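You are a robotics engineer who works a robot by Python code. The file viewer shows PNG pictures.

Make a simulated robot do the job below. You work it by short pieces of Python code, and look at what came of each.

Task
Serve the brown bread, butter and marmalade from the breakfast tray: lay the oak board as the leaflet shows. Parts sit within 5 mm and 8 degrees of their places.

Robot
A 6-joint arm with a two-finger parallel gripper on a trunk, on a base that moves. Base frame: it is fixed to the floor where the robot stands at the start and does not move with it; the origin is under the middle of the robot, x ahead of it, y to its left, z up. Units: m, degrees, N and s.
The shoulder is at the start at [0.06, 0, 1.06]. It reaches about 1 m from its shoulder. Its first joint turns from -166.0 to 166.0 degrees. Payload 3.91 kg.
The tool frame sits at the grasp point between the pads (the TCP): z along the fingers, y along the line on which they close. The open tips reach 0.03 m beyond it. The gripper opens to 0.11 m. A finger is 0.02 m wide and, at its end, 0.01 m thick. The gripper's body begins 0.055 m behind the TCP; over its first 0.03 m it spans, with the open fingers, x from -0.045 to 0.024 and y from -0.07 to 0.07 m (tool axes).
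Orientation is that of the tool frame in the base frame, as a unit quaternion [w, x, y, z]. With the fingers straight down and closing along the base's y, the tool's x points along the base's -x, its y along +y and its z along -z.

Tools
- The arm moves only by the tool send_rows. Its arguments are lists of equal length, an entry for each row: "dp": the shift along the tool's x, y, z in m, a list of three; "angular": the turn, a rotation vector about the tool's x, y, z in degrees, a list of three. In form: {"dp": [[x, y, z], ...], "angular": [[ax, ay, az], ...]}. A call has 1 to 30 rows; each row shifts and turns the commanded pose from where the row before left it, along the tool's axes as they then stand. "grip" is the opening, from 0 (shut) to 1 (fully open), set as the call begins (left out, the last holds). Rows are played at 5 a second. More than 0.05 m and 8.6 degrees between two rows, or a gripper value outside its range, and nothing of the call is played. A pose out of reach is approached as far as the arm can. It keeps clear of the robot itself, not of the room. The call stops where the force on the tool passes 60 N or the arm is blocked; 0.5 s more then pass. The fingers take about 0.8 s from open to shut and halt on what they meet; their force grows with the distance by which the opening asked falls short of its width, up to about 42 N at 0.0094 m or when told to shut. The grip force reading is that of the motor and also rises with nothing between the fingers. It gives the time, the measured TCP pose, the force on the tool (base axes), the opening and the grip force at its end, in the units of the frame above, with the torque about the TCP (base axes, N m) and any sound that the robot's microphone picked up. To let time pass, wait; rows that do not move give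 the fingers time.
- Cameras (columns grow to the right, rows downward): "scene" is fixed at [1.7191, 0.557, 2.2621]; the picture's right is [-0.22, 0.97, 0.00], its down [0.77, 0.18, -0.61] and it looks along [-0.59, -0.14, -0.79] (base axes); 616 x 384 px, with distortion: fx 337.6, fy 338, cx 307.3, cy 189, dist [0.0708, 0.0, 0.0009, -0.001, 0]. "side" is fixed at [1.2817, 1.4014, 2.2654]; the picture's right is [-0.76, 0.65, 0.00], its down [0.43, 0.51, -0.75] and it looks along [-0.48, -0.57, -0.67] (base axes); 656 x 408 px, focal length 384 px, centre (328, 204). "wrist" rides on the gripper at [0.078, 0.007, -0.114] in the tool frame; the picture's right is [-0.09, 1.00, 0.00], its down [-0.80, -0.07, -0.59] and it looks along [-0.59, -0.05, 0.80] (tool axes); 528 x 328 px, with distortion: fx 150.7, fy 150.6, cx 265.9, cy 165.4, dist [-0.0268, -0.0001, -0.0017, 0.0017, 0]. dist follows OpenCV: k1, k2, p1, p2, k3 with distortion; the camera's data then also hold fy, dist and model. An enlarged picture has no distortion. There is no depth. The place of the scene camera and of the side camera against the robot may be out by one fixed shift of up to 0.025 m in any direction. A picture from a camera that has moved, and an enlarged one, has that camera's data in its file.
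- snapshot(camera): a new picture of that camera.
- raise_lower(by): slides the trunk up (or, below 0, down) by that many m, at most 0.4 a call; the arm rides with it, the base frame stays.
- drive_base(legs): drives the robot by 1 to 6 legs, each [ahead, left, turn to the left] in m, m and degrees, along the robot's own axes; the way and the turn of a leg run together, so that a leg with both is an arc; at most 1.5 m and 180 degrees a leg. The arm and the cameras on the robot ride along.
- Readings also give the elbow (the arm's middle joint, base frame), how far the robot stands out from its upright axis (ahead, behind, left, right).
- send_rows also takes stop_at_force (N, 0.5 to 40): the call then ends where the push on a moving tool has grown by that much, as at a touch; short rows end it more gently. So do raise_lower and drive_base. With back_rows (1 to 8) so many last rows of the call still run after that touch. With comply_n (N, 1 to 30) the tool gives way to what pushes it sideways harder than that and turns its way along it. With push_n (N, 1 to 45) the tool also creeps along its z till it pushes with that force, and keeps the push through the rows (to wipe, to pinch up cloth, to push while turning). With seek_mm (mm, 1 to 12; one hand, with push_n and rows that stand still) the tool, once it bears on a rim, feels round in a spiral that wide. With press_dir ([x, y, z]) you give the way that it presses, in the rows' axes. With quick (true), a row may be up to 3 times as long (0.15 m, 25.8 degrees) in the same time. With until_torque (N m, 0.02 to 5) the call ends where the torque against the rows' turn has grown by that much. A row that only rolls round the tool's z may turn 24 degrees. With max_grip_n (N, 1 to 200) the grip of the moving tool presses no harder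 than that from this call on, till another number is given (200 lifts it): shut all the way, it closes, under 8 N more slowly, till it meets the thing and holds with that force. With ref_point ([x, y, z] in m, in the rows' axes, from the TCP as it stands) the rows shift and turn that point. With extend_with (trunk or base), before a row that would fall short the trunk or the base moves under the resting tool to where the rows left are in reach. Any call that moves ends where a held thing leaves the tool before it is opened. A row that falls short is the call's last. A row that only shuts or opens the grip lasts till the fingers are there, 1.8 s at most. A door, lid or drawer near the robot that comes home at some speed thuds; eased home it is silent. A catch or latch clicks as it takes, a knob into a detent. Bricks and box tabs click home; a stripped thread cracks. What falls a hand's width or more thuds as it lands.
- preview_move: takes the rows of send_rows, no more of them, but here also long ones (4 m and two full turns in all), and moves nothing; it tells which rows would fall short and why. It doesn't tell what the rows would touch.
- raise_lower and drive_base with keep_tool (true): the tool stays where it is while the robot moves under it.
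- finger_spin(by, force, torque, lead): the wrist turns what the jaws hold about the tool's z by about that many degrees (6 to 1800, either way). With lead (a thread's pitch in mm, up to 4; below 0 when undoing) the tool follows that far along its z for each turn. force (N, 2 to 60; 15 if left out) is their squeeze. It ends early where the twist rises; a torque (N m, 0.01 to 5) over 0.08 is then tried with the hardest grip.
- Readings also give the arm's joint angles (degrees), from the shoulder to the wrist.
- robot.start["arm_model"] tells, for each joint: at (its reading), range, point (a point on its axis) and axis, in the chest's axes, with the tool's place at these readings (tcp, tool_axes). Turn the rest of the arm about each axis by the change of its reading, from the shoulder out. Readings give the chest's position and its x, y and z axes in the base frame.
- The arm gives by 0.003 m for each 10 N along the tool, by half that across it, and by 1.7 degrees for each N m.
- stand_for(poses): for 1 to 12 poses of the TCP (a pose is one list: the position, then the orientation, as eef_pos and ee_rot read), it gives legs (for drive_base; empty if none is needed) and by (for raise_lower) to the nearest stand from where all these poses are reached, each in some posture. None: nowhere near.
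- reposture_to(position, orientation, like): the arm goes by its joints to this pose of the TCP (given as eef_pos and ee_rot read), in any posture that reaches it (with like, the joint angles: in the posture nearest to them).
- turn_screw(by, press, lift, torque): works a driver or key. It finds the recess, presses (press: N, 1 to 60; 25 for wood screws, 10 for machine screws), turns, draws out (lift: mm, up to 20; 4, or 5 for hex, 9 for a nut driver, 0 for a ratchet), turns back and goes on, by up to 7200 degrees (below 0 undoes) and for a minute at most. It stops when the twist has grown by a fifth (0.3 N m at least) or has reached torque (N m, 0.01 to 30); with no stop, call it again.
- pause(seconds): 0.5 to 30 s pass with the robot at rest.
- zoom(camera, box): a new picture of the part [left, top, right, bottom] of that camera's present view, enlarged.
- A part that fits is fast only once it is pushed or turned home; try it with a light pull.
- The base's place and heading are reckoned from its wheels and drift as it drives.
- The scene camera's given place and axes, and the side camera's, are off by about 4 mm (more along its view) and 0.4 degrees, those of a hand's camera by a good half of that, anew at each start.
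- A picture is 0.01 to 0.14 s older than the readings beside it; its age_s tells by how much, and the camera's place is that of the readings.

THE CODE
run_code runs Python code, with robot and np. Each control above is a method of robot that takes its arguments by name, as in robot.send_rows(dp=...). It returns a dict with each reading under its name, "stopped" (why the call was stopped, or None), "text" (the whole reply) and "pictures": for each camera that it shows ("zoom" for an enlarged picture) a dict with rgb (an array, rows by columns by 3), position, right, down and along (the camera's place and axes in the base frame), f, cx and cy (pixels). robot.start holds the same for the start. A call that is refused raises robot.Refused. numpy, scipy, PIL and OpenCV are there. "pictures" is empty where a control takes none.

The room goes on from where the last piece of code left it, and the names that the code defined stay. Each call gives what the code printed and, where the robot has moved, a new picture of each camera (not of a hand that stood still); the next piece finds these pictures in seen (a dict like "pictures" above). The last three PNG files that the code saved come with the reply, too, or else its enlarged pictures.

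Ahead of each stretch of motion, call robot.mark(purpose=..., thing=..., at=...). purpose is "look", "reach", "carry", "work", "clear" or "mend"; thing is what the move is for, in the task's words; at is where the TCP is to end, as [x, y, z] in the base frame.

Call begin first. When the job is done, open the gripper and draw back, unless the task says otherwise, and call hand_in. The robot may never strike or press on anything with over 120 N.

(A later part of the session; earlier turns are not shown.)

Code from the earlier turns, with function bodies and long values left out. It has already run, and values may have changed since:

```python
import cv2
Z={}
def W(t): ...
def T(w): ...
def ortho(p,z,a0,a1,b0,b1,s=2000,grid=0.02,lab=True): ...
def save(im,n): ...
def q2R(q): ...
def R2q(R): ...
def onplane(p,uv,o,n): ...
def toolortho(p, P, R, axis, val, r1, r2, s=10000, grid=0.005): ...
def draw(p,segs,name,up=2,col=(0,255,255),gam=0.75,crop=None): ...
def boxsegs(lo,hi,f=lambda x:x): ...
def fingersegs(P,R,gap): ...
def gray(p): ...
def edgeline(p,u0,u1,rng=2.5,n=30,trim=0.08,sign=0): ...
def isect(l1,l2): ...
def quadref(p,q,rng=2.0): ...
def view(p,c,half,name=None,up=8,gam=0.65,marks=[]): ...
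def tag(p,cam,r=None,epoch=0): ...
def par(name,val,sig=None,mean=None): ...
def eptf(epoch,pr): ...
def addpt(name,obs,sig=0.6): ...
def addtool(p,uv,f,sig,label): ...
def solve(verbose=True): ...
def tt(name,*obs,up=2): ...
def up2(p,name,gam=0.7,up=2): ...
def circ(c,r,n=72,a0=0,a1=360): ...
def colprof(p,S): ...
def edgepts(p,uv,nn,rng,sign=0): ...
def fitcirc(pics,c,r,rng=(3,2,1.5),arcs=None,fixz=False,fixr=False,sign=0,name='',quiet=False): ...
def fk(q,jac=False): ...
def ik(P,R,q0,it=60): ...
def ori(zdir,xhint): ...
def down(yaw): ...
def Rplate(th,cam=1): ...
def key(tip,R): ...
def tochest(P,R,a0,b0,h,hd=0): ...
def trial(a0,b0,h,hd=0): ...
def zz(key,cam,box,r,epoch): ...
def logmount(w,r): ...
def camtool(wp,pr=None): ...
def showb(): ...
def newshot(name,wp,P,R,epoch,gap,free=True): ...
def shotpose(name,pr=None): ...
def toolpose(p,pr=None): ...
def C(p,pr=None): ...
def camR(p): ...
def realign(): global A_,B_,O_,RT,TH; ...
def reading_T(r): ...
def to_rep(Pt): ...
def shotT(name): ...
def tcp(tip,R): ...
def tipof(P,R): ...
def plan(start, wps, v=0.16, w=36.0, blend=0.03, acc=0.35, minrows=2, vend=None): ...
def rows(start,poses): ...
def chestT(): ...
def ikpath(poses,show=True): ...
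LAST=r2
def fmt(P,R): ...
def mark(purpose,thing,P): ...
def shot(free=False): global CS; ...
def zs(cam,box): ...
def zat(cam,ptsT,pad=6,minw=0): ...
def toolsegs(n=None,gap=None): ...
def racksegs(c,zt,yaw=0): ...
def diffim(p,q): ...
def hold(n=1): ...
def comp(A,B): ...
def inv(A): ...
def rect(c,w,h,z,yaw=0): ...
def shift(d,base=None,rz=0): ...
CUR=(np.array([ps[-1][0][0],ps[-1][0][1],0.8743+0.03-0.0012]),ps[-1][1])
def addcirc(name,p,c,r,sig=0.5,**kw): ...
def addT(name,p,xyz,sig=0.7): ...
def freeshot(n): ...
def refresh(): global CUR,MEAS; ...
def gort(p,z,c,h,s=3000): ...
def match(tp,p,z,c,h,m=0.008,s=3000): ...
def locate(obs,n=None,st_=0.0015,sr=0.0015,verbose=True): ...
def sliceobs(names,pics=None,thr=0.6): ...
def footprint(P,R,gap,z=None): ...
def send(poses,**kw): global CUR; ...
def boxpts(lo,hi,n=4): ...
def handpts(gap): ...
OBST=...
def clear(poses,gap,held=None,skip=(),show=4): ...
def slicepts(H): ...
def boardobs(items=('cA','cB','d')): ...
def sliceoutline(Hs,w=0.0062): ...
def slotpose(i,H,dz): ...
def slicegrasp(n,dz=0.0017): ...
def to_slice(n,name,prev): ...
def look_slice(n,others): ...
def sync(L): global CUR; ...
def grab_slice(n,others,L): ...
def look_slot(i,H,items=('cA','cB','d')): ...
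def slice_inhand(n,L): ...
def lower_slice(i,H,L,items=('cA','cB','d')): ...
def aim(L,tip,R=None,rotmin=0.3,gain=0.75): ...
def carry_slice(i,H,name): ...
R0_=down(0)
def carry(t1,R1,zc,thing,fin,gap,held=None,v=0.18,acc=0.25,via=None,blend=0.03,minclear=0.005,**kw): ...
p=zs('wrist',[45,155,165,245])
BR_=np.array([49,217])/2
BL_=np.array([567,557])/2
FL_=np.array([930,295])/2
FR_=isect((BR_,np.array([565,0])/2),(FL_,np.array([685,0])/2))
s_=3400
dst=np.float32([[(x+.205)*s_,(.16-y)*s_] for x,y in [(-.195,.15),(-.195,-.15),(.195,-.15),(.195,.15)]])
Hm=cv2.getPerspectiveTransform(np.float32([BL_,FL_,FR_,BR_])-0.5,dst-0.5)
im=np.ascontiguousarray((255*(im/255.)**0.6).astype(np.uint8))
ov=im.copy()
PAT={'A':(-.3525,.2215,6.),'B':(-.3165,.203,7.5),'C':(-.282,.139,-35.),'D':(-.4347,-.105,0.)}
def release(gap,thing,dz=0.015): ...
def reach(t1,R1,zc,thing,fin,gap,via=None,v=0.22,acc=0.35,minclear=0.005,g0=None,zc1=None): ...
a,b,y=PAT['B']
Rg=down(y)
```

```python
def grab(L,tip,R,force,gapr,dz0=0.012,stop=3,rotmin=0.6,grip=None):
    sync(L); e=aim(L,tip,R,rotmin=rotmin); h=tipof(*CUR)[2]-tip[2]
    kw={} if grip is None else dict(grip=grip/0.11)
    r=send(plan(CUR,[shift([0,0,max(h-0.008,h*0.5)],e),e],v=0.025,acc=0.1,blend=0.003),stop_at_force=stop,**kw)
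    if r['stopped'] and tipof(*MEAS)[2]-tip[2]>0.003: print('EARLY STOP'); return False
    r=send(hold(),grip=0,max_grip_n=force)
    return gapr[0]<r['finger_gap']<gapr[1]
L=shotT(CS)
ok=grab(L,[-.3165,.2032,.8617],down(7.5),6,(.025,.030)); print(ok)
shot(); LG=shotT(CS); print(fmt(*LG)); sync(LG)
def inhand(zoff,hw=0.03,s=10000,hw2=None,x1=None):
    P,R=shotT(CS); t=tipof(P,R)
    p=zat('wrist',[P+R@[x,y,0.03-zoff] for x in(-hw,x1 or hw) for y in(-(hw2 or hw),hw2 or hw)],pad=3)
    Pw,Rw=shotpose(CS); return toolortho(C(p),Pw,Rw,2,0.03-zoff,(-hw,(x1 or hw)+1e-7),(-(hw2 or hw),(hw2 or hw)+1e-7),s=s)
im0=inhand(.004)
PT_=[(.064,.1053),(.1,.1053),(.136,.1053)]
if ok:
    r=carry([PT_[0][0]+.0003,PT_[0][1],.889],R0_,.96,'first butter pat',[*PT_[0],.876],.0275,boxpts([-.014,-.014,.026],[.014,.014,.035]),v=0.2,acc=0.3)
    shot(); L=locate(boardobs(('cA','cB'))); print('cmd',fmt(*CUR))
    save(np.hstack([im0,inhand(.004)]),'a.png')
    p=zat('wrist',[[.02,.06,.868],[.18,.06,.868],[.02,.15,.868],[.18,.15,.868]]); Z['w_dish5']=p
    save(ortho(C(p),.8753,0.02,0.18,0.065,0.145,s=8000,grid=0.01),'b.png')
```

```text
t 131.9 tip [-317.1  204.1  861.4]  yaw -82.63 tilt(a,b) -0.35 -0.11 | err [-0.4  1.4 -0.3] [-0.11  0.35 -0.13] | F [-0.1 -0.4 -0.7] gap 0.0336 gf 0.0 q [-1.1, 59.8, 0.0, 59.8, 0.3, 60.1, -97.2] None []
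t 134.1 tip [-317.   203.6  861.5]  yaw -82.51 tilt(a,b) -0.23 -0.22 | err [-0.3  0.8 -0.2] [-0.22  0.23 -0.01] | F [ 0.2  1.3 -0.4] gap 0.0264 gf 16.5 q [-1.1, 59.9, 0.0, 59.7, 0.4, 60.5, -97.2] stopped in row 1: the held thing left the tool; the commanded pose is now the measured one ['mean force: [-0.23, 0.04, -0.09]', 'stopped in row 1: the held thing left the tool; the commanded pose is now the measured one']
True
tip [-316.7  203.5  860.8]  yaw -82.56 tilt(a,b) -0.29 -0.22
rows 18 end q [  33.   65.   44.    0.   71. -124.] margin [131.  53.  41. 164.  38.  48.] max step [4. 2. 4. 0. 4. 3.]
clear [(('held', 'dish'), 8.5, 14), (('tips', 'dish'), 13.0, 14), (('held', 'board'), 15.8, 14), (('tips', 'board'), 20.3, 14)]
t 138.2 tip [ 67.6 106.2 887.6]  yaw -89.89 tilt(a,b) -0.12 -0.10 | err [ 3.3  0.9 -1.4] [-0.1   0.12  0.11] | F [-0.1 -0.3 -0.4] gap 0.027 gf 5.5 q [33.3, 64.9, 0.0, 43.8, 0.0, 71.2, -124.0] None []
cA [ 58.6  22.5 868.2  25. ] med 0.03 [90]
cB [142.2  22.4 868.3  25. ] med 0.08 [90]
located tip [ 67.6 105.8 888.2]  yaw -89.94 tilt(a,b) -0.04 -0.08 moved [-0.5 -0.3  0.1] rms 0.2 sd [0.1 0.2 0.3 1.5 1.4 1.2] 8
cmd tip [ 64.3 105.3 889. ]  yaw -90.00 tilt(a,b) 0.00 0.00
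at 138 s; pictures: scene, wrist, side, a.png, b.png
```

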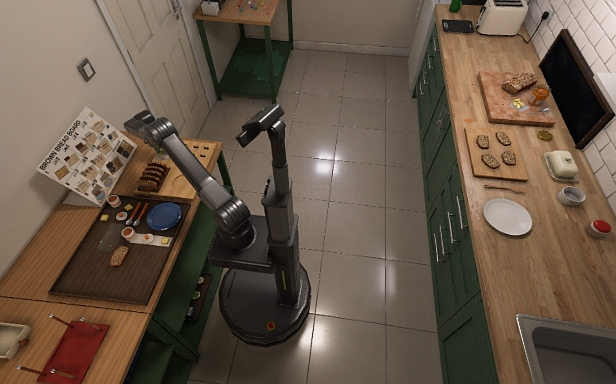

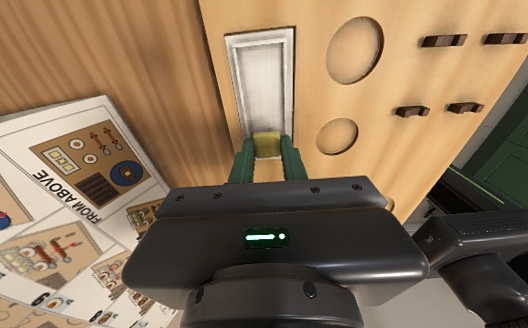

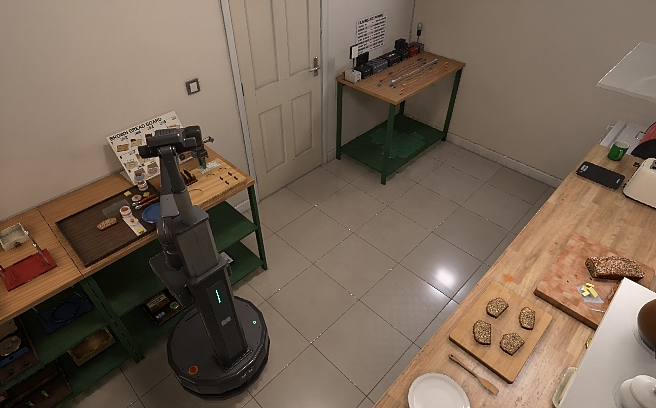

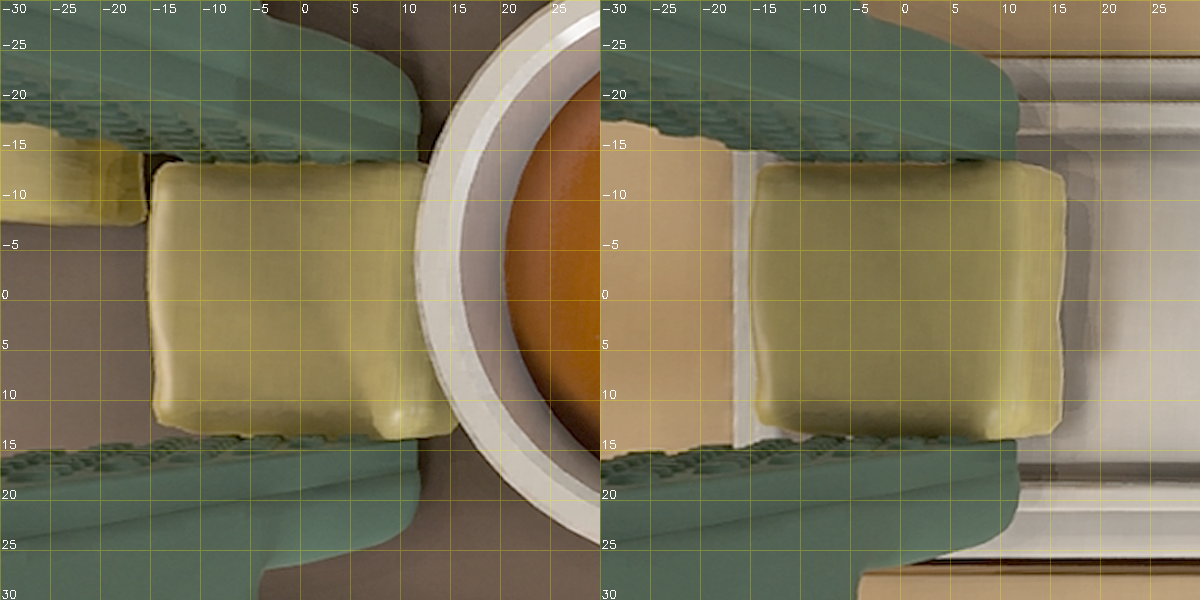

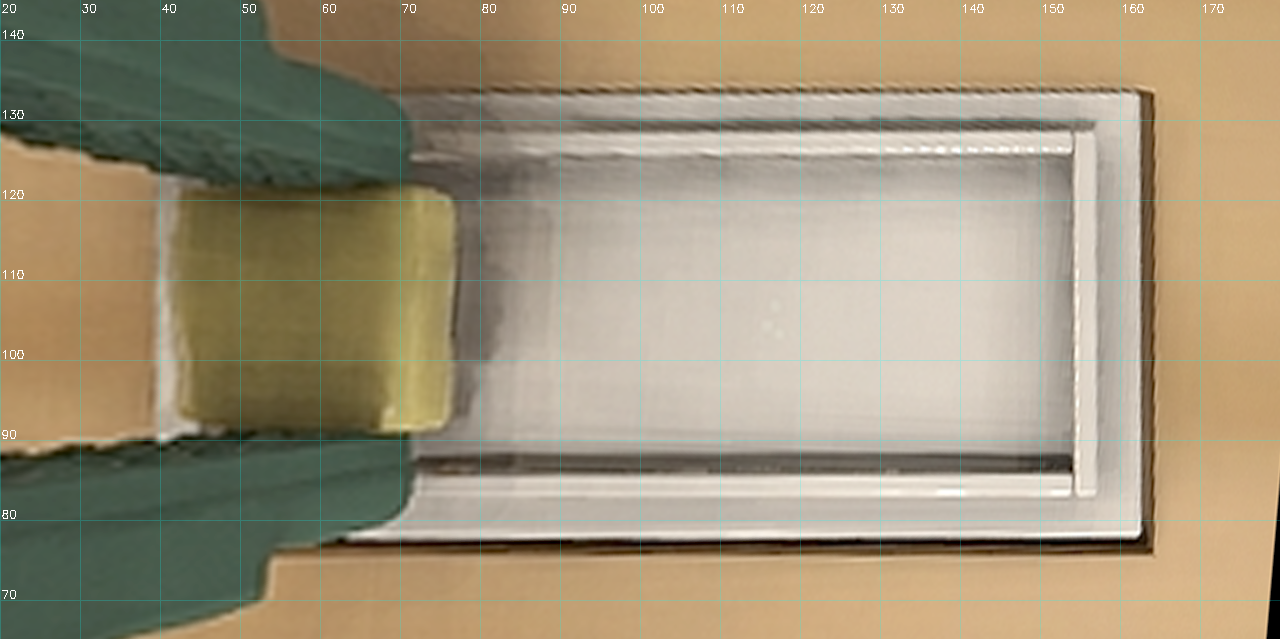

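```python
def setdown(L,tip,R=None,over=0.0025,stop=2.0,frac=0.6,rotmin=0.6):
    sync(L); e=aim(L,tip,R,rotmin=rotmin); h=tipof(*CUR)[2]-tip[2]
    r=send(plan(CUR,[shift([0,0,h*frac],e),shift([0,0,-over],e)],v=0.022,acc=0.1,blend=0.002),stop_at_force=stop); return r
r=setdown(L,[.0649,.1056,.8755])
shot(); L=locate(boardobs(('cA','cB'))); sync(L)
save(inhand(.004),'a.png')
p=zat('wrist',[[.02,.06,.868],[.18,.06,.868],[.02,.15,.868],[.18,.15,.868]]); up2(p,'b.png')
```

```text
t 139.8 tip [ 64.2 105.5 877.8]  yaw -89.89 tilt(a,b) -0.12 0.01 | err [-1.4 -0.1  4.8] [0.01 0.12 0.11] | F [0.5 0.2 1. ] gap 0.027 gf 5.5 q [33.2, 65.4, 0.0, 44.8, 0.0, 69.8, -123.9] stopped in row 5: the force on the tool changed by as much as was asked; the commanded pose now lies on the row's line, as far along as the tool got ["stopped in row 5: the force on the tool changed by as much as was asked; the commanded pose now lies on the row's line, as far along as the tool got"]
cA [ 57.9  22.1 868.2  25. ] med 0.05 [90]
cB [141.4  22.2 868.3  25. ] med 0.11 [90]
located tip [ 64.6 105.5 877.6]  yaw -89.90 tilt(a,b) -0.07 -0.05 moved [0.3 0.2 0.4] rms 0.15 sd [0.1 0.2 0.3 1.5 1.4 1.2] 8
at 140 s; pictures: scene, wrist, side, a.png, b.png
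```

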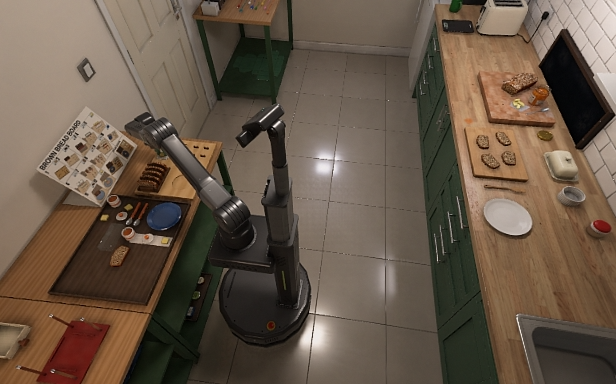

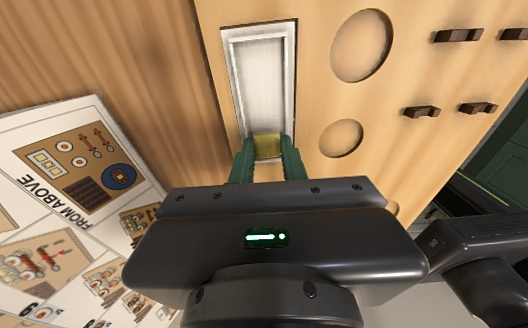

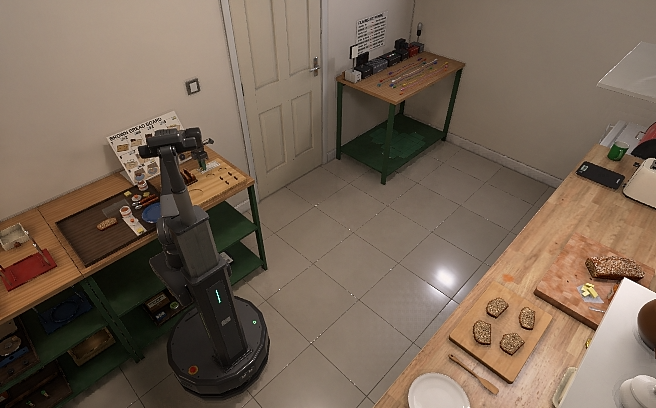

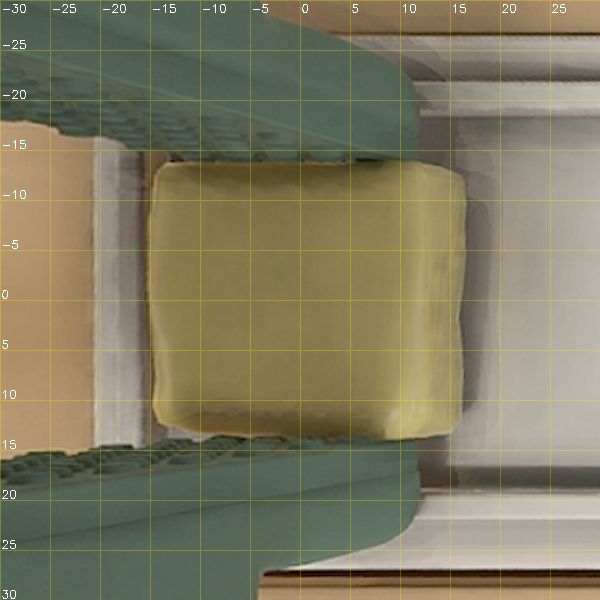

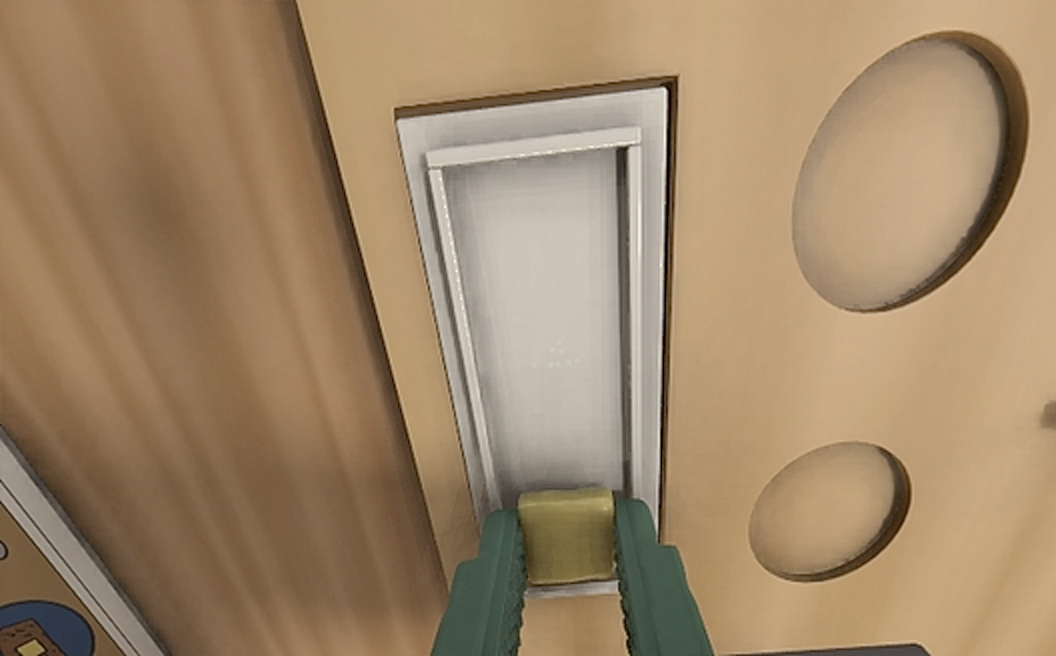

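```python
OBST['dish']=(.036,.164,.076,.134,.881)
release(.034,'first butter pat',0.018)
shot(); p=zat('wrist',[[.02,.06,.868],[.18,.06,.868],[.02,.15,.868],[.18,.15,.868]]); locate(boardobs(('cA','cB')))
save(ortho(C(p),.879,0.02,0.18,0.065,0.145,s=7000,grid=0.01),'b.png')
a,b,y=PAT['C']; Rg=down(y)
r=reach([a,b,.885],Rg,.96,'second butter pat',[a,b,.862],.034)
shot(); print(fmt(*shotT(CS)))
p=zat('wrist',[[a+x,b+y,.86] for x in(-.04,.04) for y in(-.04,.04)])
save(ortho(C(p),0.866,a-.04,a+.04,b-.04,b+.04,s=10000,grid=0.01),'a.png')
```

```text
t 141.7 tip [ 63.7 106.1 896.6]  yaw -89.89 tilt(a,b) -0.12 -0.10 | err [-1.   0.6  1. ] [-0.1   0.12  0.11] | F [ 1.  -0.3  0.3] gap 0.0341 gf 0.1 q [33.1, 64.0, 0.0, 44.4, 0.0, 71.6, -123.9] None []
cA [ 57.7  22.3 868.2  25.1] med 0.03 [90]
cB [141.6  22.3 868.3  25.1] med 0.08 [90]
located tip [ 64.  105.4 896. ]  yaw -89.91 tilt(a,b) -0.14 -0.09 moved [ 0.1 -0.3 -0.2] rms 0.18 sd [0.2 0.2 0.3 1.5 1.4 1.1] 8
rows 15 end q [  2.  52.  73.  -0.  55. -58.] margin [131.  54.  41. 164.  38.  48.] max step [4. 3. 6. 0. 4. 8.]
clear [(('tips', 'spoons'), 14.8, 12), (('fing', 'pot2'), 20.2, 12), (('tips', 'pot2'), 20.3, 12), (('tips', 'lid2'), 24.6, 12)]
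clear [(('tips', 'in4'), 30.5, 4), (('tips', 'in3'), 30.5, 4)]
t 145.8 tip [-284.5  137.3  883.9]  yaw -125.07 tilt(a,b) 0.04 0.11 | err [-2.5 -1.7 -1.1] [ 0.11 -0.04 -0.07] | F [0.3 0.4 0.8] gap 0.0341 gf 0.0 q [2.1, 51.6, 0.0, 73.1, 0.0, 55.2, -57.6] None []
tip [-284.1  138.1  884.7]  yaw -125.10 tilt(a,b) 0.01 0.03
at 146 s; pictures: scene, wrist, side, b.png, a.png
```

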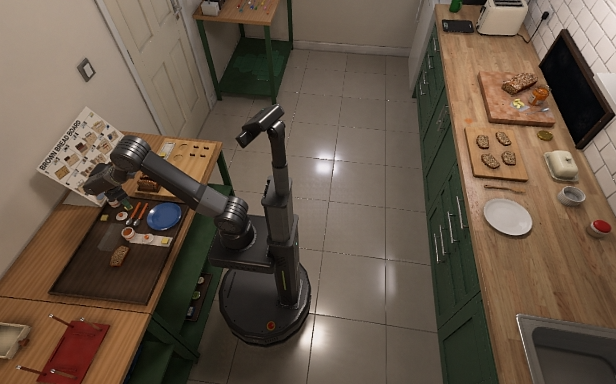

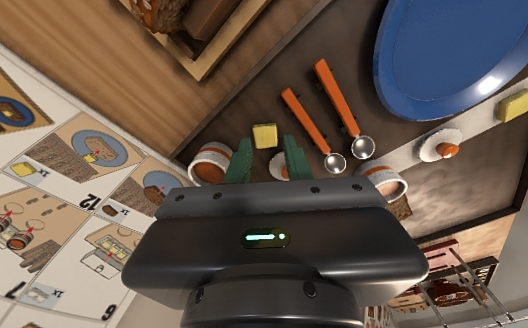

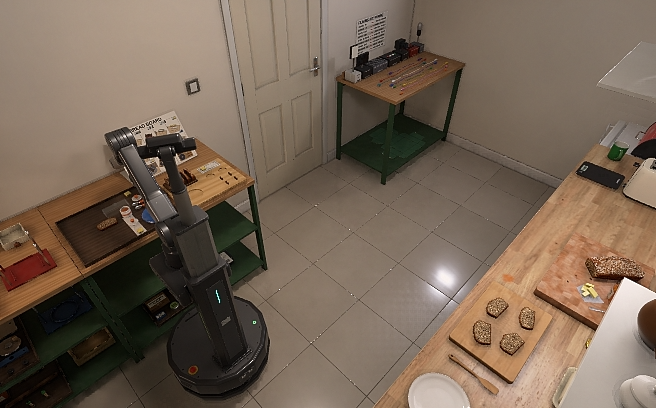

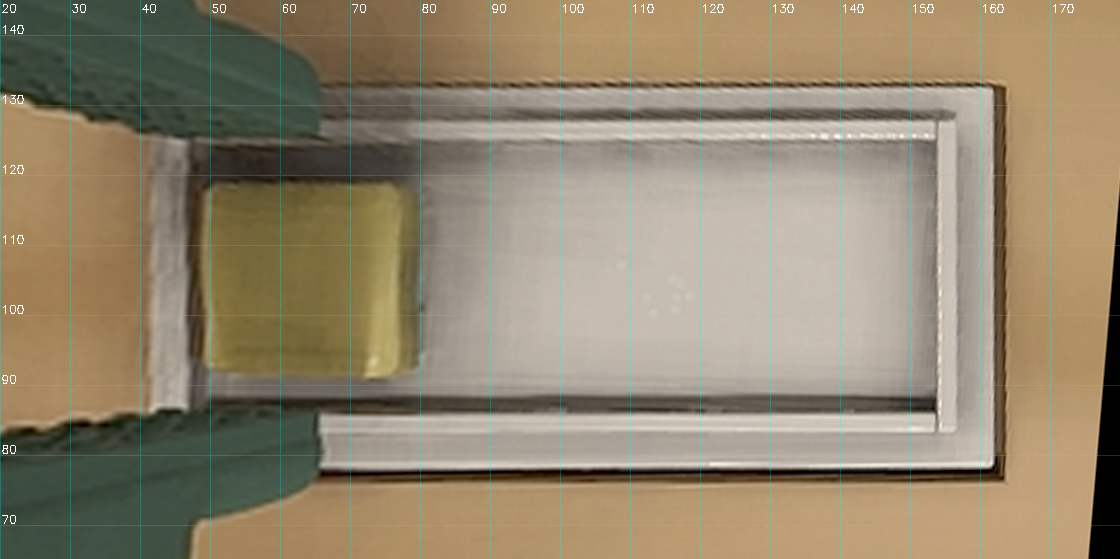

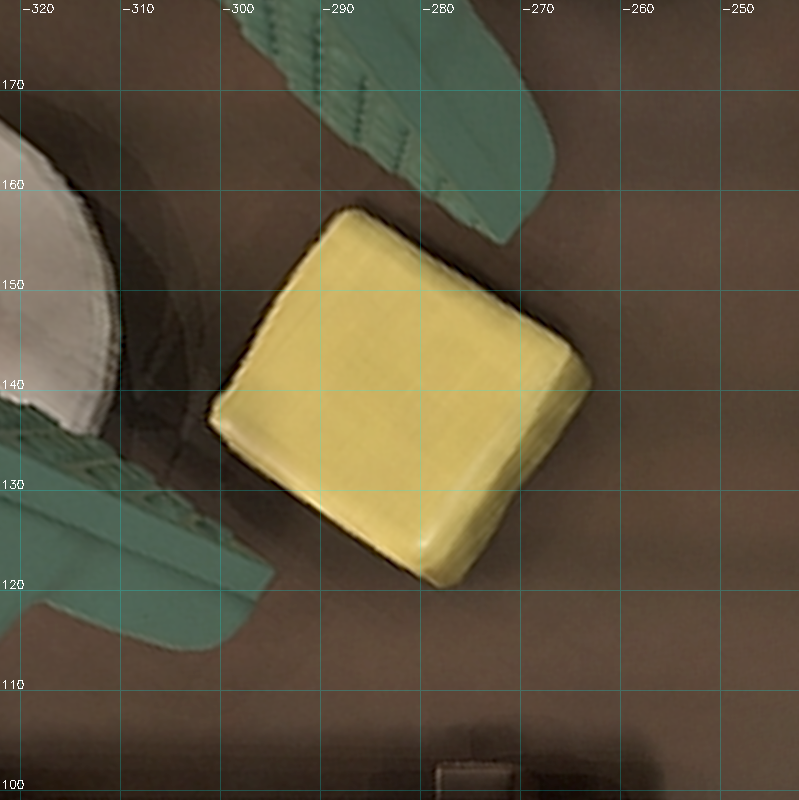

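```python
def pat_to_dish(i,name):
    global im0,L
    shot(); LG=shotT(CS); print(fmt(*LG)); sync(LG); im0=inhand(.004)
    r=carry([PT_[i][0]-.0008,PT_[i][1],.891],R0_,.96,name,[*PT_[i],.877],.0275,boxpts([-.014,-.014,.026],[.014,.014,.036]),v=0.2,acc=0.3,minclear=0.003)
    shot(); L=locate(boardobs(('cA','cB'))); print('cmd',fmt(*CUR))
    save(np.hstack([im0,inhand(.004)]),'a.png')
L=shotT(CS)
ok=grab(L,[-.2832,.1403,.8622],down(-34),8,(.025,.030)); print(ok)
if ok: pat_to_dish(1,'second butter pat')
```

```text
t 148.0 tip [-282.5  140.8  865.3]  yaw -124.16 tilt(a,b) -0.04 -0.10 | err [0.9 1.  3.1] [-0.07  0.04 -0.25] | F [ 0.4 -0.8 -0.2] gap 0.0341 gf 0.1 q [2.0, 53.8, 0.0, 72.8, 0.1, 53.4, -58.4] None []
t 149.4 tip [-284.2  140.1  863.1]  yaw -123.80 tilt(a,b) -0.28 0.24 | err [-0.8  0.4  0.9] [0.26 0.27 0.11] | F [0.7 0.9 0.8] gap 0.027 gf 8.1 q [2.0, 53.6, 0.0, 73.2, 0.2, 52.9, -59.0] None ['mean force: [0.12, -0.08, -0.13]']
True
tip [-283.7  140.6  863.6]  yaw -123.75 tilt(a,b) -0.18 0.26
rows 18 end q [  36.   68.   37.    0.   75. -126.] margin [128.  50.  33. 164.  35.  46.] max step [4. 3. 6. 0. 4. 7.]
clear [(('held', 'dish'), 4.0, 14), (('tips', 'dish'), 9.5, 14), (('held', 'board'), 16.8, 14), (('tips', 'board'), 22.3, 14)]
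t 154.1 tip [ 99.7 105.5 888.7]  yaw -90.01 tilt(a,b) -0.11 0.13 | err [ 0.5  0.2 -2.3] [ 0.13  0.11 -0.01] | F [-0.9  0.2 -0.5] gap 0.027 gf 7.9 q [35.5, 67.8, 0.0, 37.5, 0.1, 74.6, -126.1] None []
cA [ 58.9  22.3 868.2  24.9] med 0.04 [90]
cB [142.1  22.3 868.3  24.9] med 0.07 [90]
located tip [ 99.2 105.9 889.4]  yaw -90.07 tilt(a,b) -0.11 0.13 moved [-0.2  0.3  0.9] rms 0.17 sd [0.2 0.2 0.4 1.5 1.4 1.2] 8
cmd tip [ 99.2 105.3 891. ]  yaw -90.00 tilt(a,b) 0.00 0.00
at 154 s; pictures: scene, wrist, side, a.png
```

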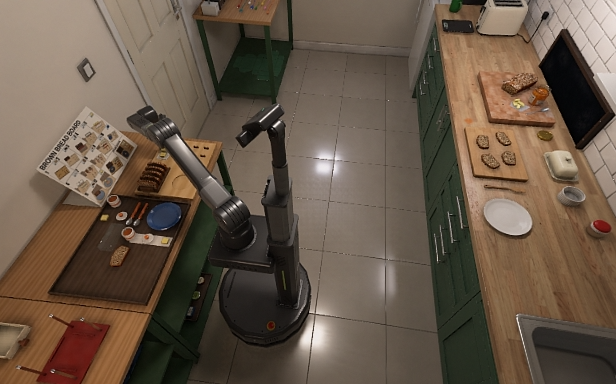

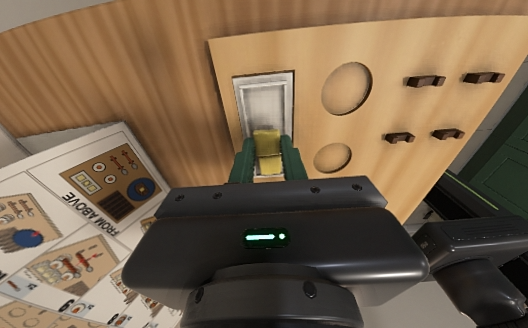

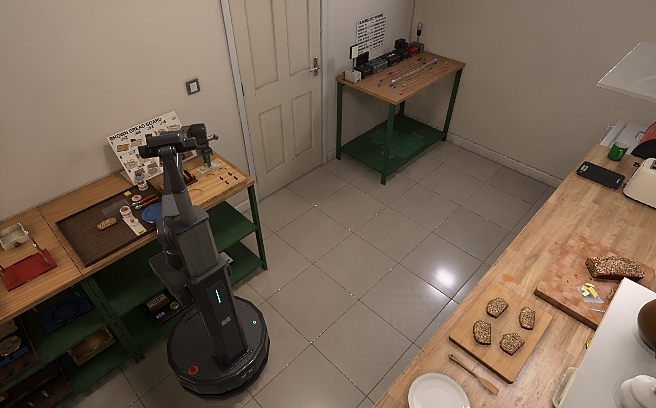

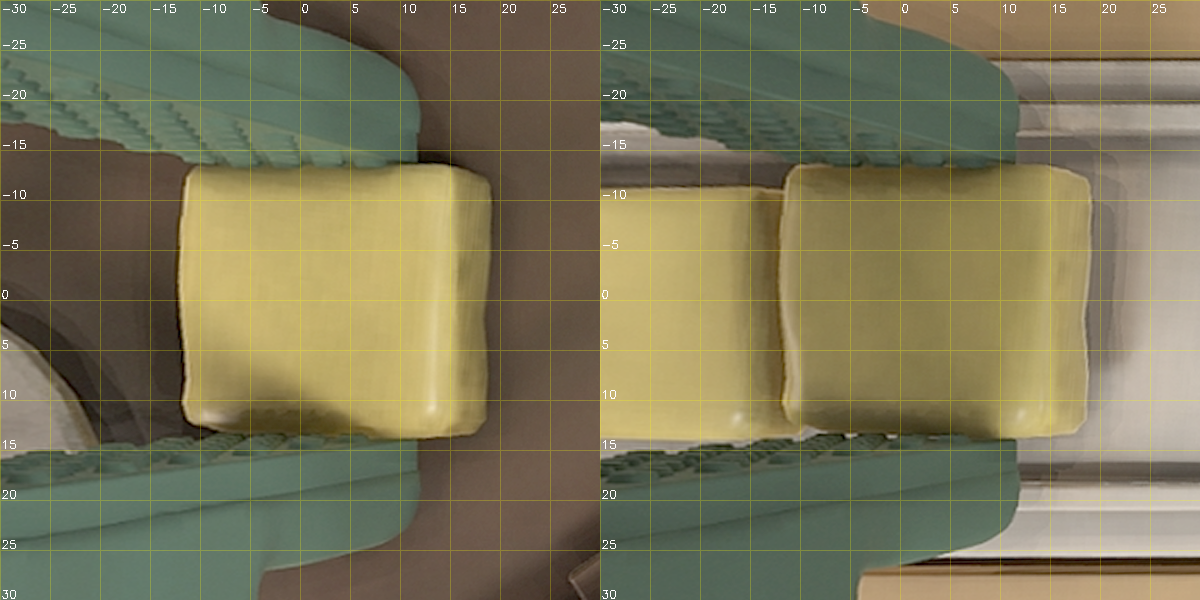

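```python
r=setdown(L,[.0988,.1055,.8772])
release(.034,'second butter pat',0.018)
shot(); p=zat('wrist',[[.02,.06,.868],[.18,.06,.868],[.02,.15,.868],[.18,.15,.868]]); L=locate(boardobs(('cA','cB'))); sync(L)
save(ortho(C(p),.880,0.02,0.18,0.065,0.145,s=7000,grid=0.01),'b.png')
a,b,y=PAT['D']; Rg=down(y)
r=reach([a+.001,b,.886],Rg,.955,'third butter pat',[a,b,.863],.034,zc1=.94)
shot(); print(fmt(*shotT(CS)))
p=zat('wrist',[[a+x,b+y,.86] for x in(-.04,.04) for y in(-.04,.04)])
save(ortho(C(p),0.8672,a-.04,a+.04,b-.04,b+.04,s=10000,grid=0.01),'a.png')
```

```text
t 155.8 tip [ 98.4 104.1 877.9]  yaw -90.01 tilt(a,b) -0.11 0.13 | err [-0.5 -1.5  3.2] [ 0.13  0.11 -0.01] | F [-0.3  0.9  1.7] gap 0.027 gf 7.3 q [35.7, 68.3, 0.0, 38.4, 0.1, 73.2, -126.2] stopped in row 5: the force on the tool changed by as much as was asked; the commanded pose now lies on the row's line, as far along as the tool got ["stopped in row 5: the force on the tool changed by as much as was asked; the commanded pose now lies on the row's line, as far along as the tool got"]
t 157.2 tip [ 98.2 105.1 895.6]  yaw -90.01 tilt(a,b) -0.22 0.14 | err [-0.7 -0.5 -0.7] [ 0.14  0.22 -0.01] | F [0.4 0.2 0.9] gap 0.034 gf 0.0 q [35.6, 67.1, 0.0, 37.7, 0.2, 75.1, -126.2] None []
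cA [ 57.6  22.7 868.2  25. ] med 0.04 [90]
cB [141.2  22.7 868.3  25. ] med 0.07 [90]
located tip [ 99.3 104.1 896.1]  yaw -90.08 tilt(a,b) -0.17 0.03 moved [ 0.6 -0.4  0.3] rms 0.18 sd [0.2 0.2 0.4 1.5 1.5 1.2] 8
rows 19 end q [-22.  31. 117.  -0.  31. -68.] margin [128.  51.  35. 164.  36.  46.] max step [ 7.  5. 10.  0.  5.  7.]
clear [(('tips', 'wallF'), 16.2, 16), (('tips', 'in1'), 18.7, 6), (('tips', 'in0'), 18.7, 6), (('tips', 'in2'), 19.8, 5)]
clear [(('tips', 'in4'), 22.0, 4), (('tips', 'in3'), 35.9, 4)]
t 162.0 tip [-433.1 -104.1  887.6]  yaw -90.01 tilt(a,b) -0.11 0.13 | err [0.6 0.9 1.6] [ 0.13  0.11 -0.01] | F [ 0.5 -0.2  0.4] gap 0.034 gf 0.1 q [-21.5, 31.1, 0.0, 116.8, 0.2, 32.0, -69.1] None []
tip [-433.4 -104.1  887.9]  yaw -90.04 tilt(a,b) -0.15 0.10
at 162 s; pictures: scene, wrist, side, b.png, a.png
```

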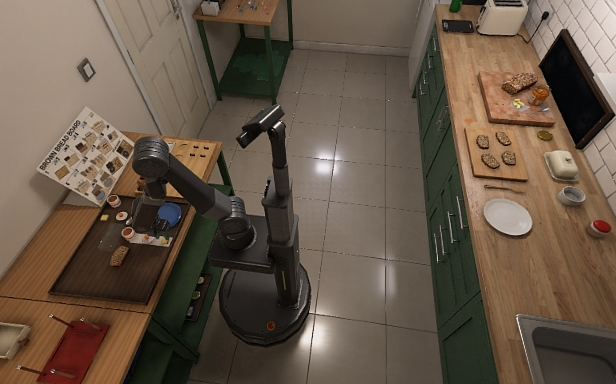

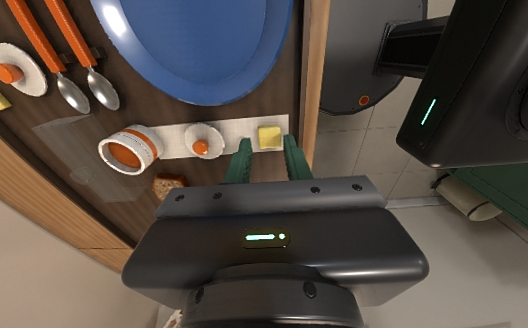

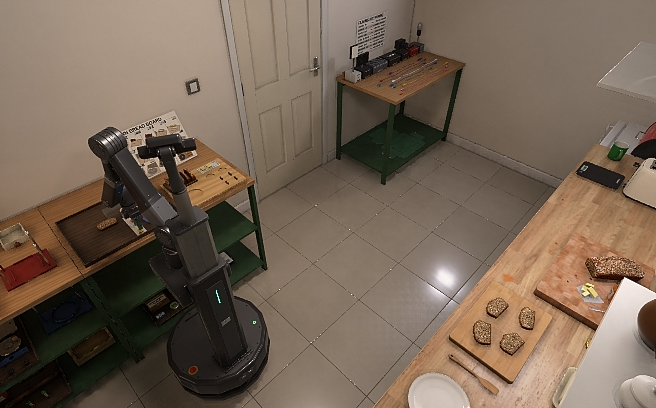

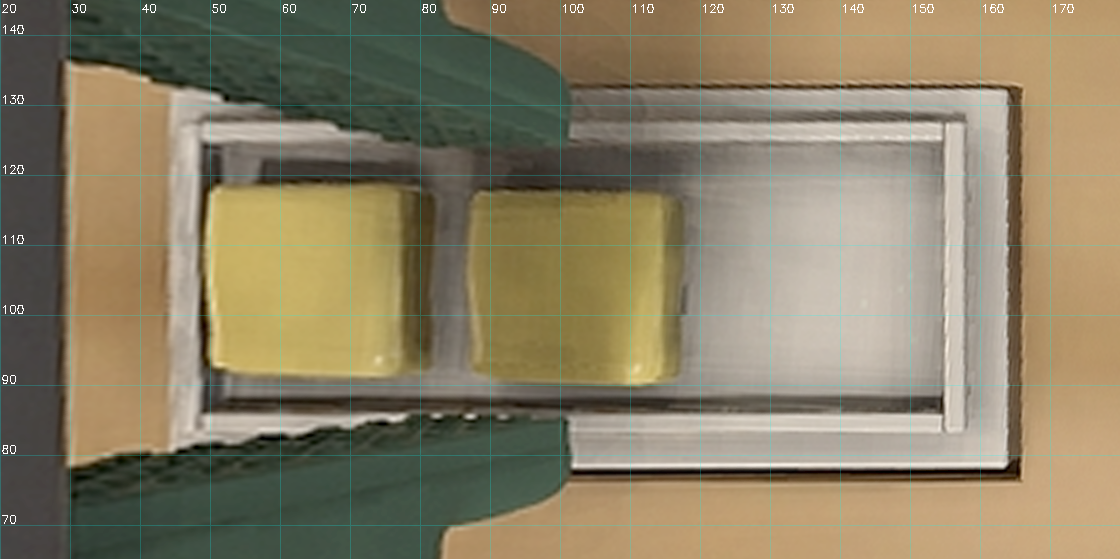

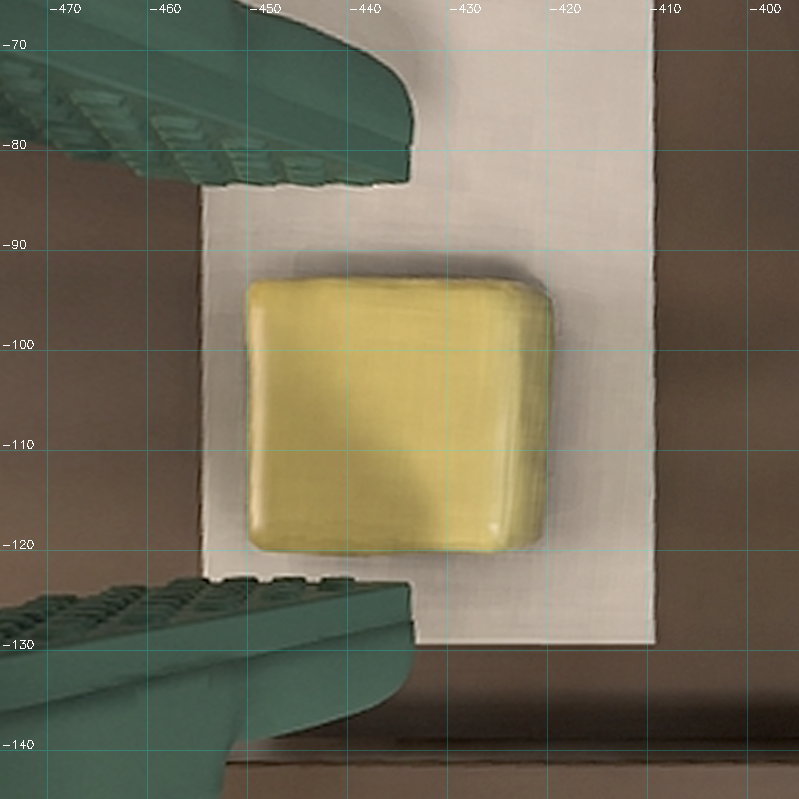

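```python
p=zat('wrist',[[a+x,b+y,.862] for x in(-.022,.022) for y in(-.022,.022)],pad=2)
def enh(im): 
    g=im.astype(float); return np.clip((g-60)*1.5,0,255).astype(np.uint8)
A1=ortho(C(p),0.8672,-.4363-.022,-.4363+.022+1e-7,-.1065-.022,-.1065+.022+1e-7,s=12000,grid=0)
A2=ortho(C(Z['w_d2']),0.866,-.3525-.022,-.3525+.022+1e-7,.2225-.022,.2225+.022+1e-7,s=12000,grid=0)
A3=ortho(C(Z['w_p1']),0.866,-.3165-.022,-.3165+.022+1e-7,.2032-.022,.2032+.022+1e-7,s=12000,grid=0)
save(enh(np.hstack([A1,A2,A3])),'a.png')
def planv(c,h=.022,s2=12000):
    M_=np.array([[s2/s_,0,-((c[0]-h+.205)*s2)],[0,s2/s_,-((.16-c[1]-h)*s2)],[0,0,1]])@Hm
    im=cv2.warpPerspective(Z['plan']['rgb'],M_,(int(2*h*s2),int(2*h*s2)),flags=cv2.INTER_CUBIC); return (255*(im/255.)**0.6).astype(np.uint8)
save(np.hstack([planv((-.1003,-.06)),planv((.064,.105)),planv((.136,.105))]),'b.png')
```

```text
at 162 s; pictures: a.png, b.png
```

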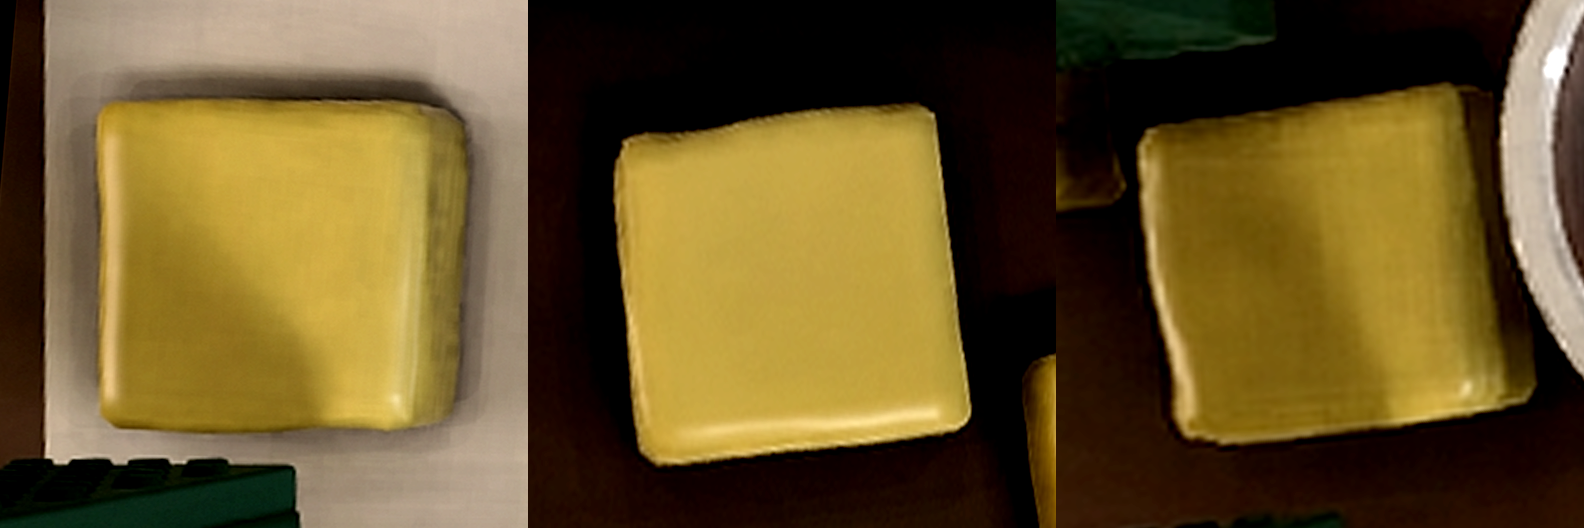

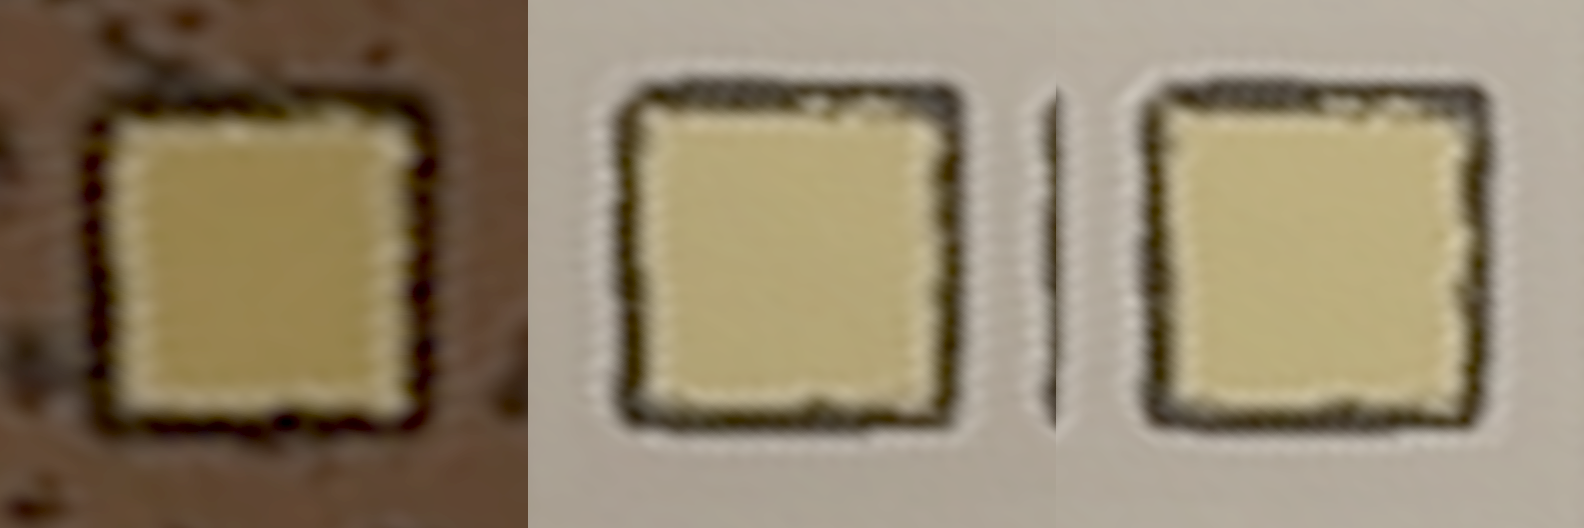

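```python
L=shotT(CS)
ok=grab(L,[-.4363,-.1065,.8633],down(0),8,(.025,.030)); print(ok)
if ok: pat_to_dish(2,'third butter pat')
```

```text
t 163.8 tip [-436.  -106.3  861.4]  yaw -90.01 tilt(a,b) -0.11 0.13 | err [-0.4 -0.4 -1.9] [ 0.13  0.11 -0.01] | F [-0.5 -0.6 -0.4] gap 0.034 gf 0.1 q [-22.3, 35.3, 0.0, 117.7, 0.2, 26.9, -68.4] None []
t 166.1 tip [-435.7 -106.2  861.7]  yaw -90.24 tilt(a,b) -0.02 -0.22 | err [-0.2 -0.3 -1.6] [-0.22  0.02 -0.24] | F [ 0.1  0.4 -0.3] gap 0.0267 gf 8.4 q [-22.3, 35.3, 0.0, 117.5, 0.2, 27.3, -68.4] None ['mean force: [-0.01, -0.04, 0.1]']
True
tip [-435.6 -105.8  861.5]  yaw -90.18 tilt(a,b) -0.00 -0.20
rows 23 end q [  38.   72.   28.    0.   80. -129.] margin [126.  46.  24. 164.  30.  43.] max step [ 7.  6. 11.  0.  7.  7.]
clear [(('held', 'dish'), 4.0, 19), (('tips', 'dish'), 9.5, 19), (('held', 'board'), 16.8, 19), (('tips', 'board'), 22.3, 19)]
t 171.8 tip [134.6 105.9 891. ]  yaw -90.12 tilt(a,b) -0.12 -0.10 | err [-0.6  0.6 -0. ] [-0.1   0.12 -0.12] | F [0.3 0.6 0.2] gap 0.0267 gf 8.7 q [37.8, 71.7, 0.0, 28.7, 0.1, 79.6, -128.4] None []
cA [ 57.4  23.  868.2  25.1] med 0.06 [84]
cB [141.2  22.9 868.3  25. ] med 0.05 [90]
located tip [135.4 105.1 891.3]  yaw -90.05 tilt(a,b) -0.15 -0.01 moved [ 0.5 -0.8 -0.1] rms 0.18 sd [0.2 0.2 0.4 1.5 1.4 1.2] 8
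cmd tip [135.2 105.3 891. ]  yaw -90.00 tilt(a,b) 0.00 0.00
at 172 s; pictures: scene, wrist, side, a.png
```

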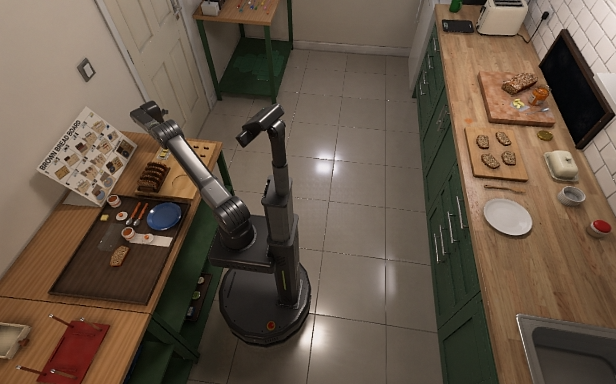

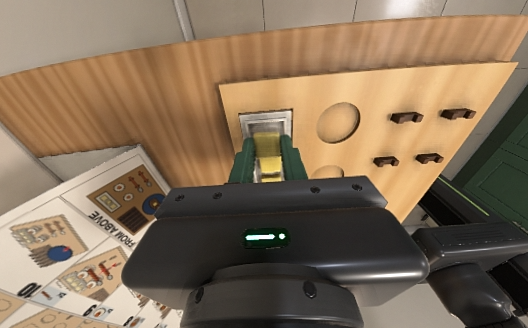

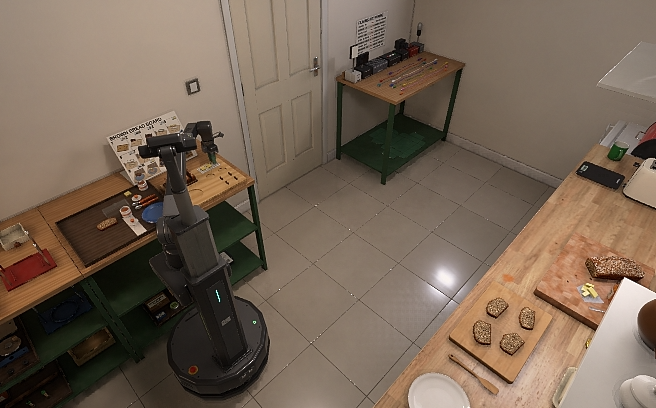

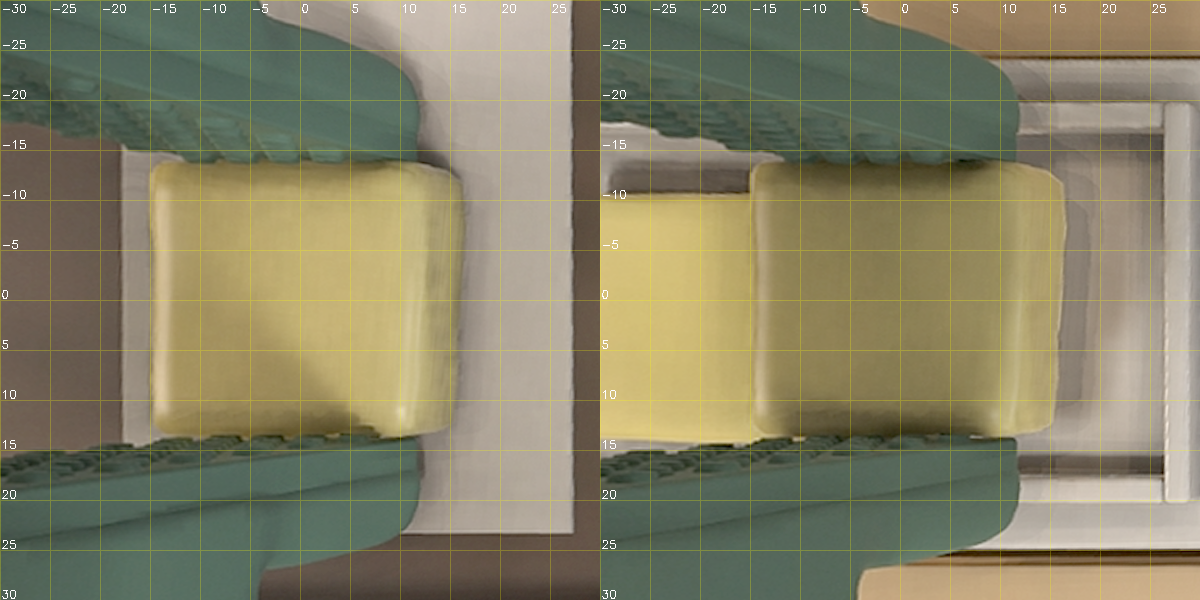

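```python
r=setdown(L,[.1366,.1055,.8772])
release(.034,'third butter pat',0.018)
shot(); p=zat('wrist',[[.03,.06,.868],[.18,.06,.868],[.03,.15,.868],[.18,.15,.868]]); L=locate(boardobs(('cA','cB'))); sync(L)
save(ortho(C(p),.880,0.02,0.18,0.065,0.145,s=7000,grid=0.01),'b.png')
CV=np.array([-.449,.133])
r=reach([*CV,.910],R0_,.96,'butter dish cover',[*CV,.872],.062)
shot(); print(fmt(*shotT(CS)))
p=zat('wrist',[[CV[0]+x,CV[1]+y,z] for x in(-.07,.07) for y in(-.04,.04) for z in(.857,.885)]); Z['w_c1']=p
im=ortho(C(p),0.883,CV[0]-.08,CV[0]+.08,CV[1]-.045,CV[1]+.045,s=8000,grid=0.01); save(np.clip((im.astype(float)-50)*2.2,0,255).astype(np.uint8),'a.png')
im=ortho(C(Z['sc_mid']),0.883,CV[0]-.08,CV[0]+.08,CV[1]-.055,CV[1]+.035,s=8000,grid=0.01); save(np.clip((im.astype(float)-50)*2.8,0,255).astype(np.uint8),'c.png')
```

```text
t 173.4 tip [135.9 105.5 876.9]  yaw -90.12 tilt(a,b) -0.12 -0.10 | err [-0.4  0.1  2.2] [-0.1   0.12 -0.12] | F [-0.9  1.4  1.3] gap 0.0267 gf 8.8 q [37.9, 72.8, 0.0, 28.7, 0.2, 78.5, -128.5] stopped in row 5: the force on the tool changed by as much as was asked; the commanded pose now lies on the row's line, as far along as the tool got ["stopped in row 5: the force on the tool changed by as much as was asked; the commanded pose now lies on the row's line, as far along as the tool got"]
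t 174.9 tip [136.  105.4 894.9]  yaw -90.12 tilt(a,b) -0.24 -0.09 | err [-0.2 -0.  -0.2] [-0.09  0.24 -0.12] | F [-0.1 -0.8  0.1] gap 0.0339 gf 0.1 q [37.9, 71.6, 0.0, 28.3, 0.2, 80.1, -128.5] None []
cA [ 58.   21.7 868.2  25.1] med 0.08 [80]
cB [142.   21.5 868.3  25.1] med 0.07 [90]
located tip [136.2 105.1 894.7]  yaw -90.06 tilt(a,b) -0.23 -0.04 moved [-0.4  0.4 -0.4] rms 0.22 sd [0.2 0.2 0.4 1.5 1.4 1.2] 8
rows 20 end q [-15.  49.  74.  -0.  57. -76.] margin [126.  46.  25. 164.  30.  44.] max step [4. 4. 8. 0. 4. 4.]
clear [(('tips', 'pot1'), 13.3, 17), (('tips', 'cknob'), 22.6, 17), (('tips', 'cover'), 25.5, 17), (('tips', 'in4'), 30.5, 4)]
clear [(('tips', 'dish'), 38.7, 0), (('tips', 'in4'), 51.0, 4)]
t 179.8 tip [-449.   133.1  912. ]  yaw -90.12 tilt(a,b) -0.25 -0.21 | err [-0.   0.1  2. ] [-0.21  0.25 -0.12] | F [-0.4  0.2  0. ] gap 0.062 gf 0.1 q [-14.5, 48.4, 0.0, 73.8, 0.3, 57.7, -76.2] None []
tip [-449.   133.1  912.5]  yaw -90.10 tilt(a,b) -0.22 -0.17
at 180 s; pictures: scene, wrist, side, b.png, a.png, c.png
```

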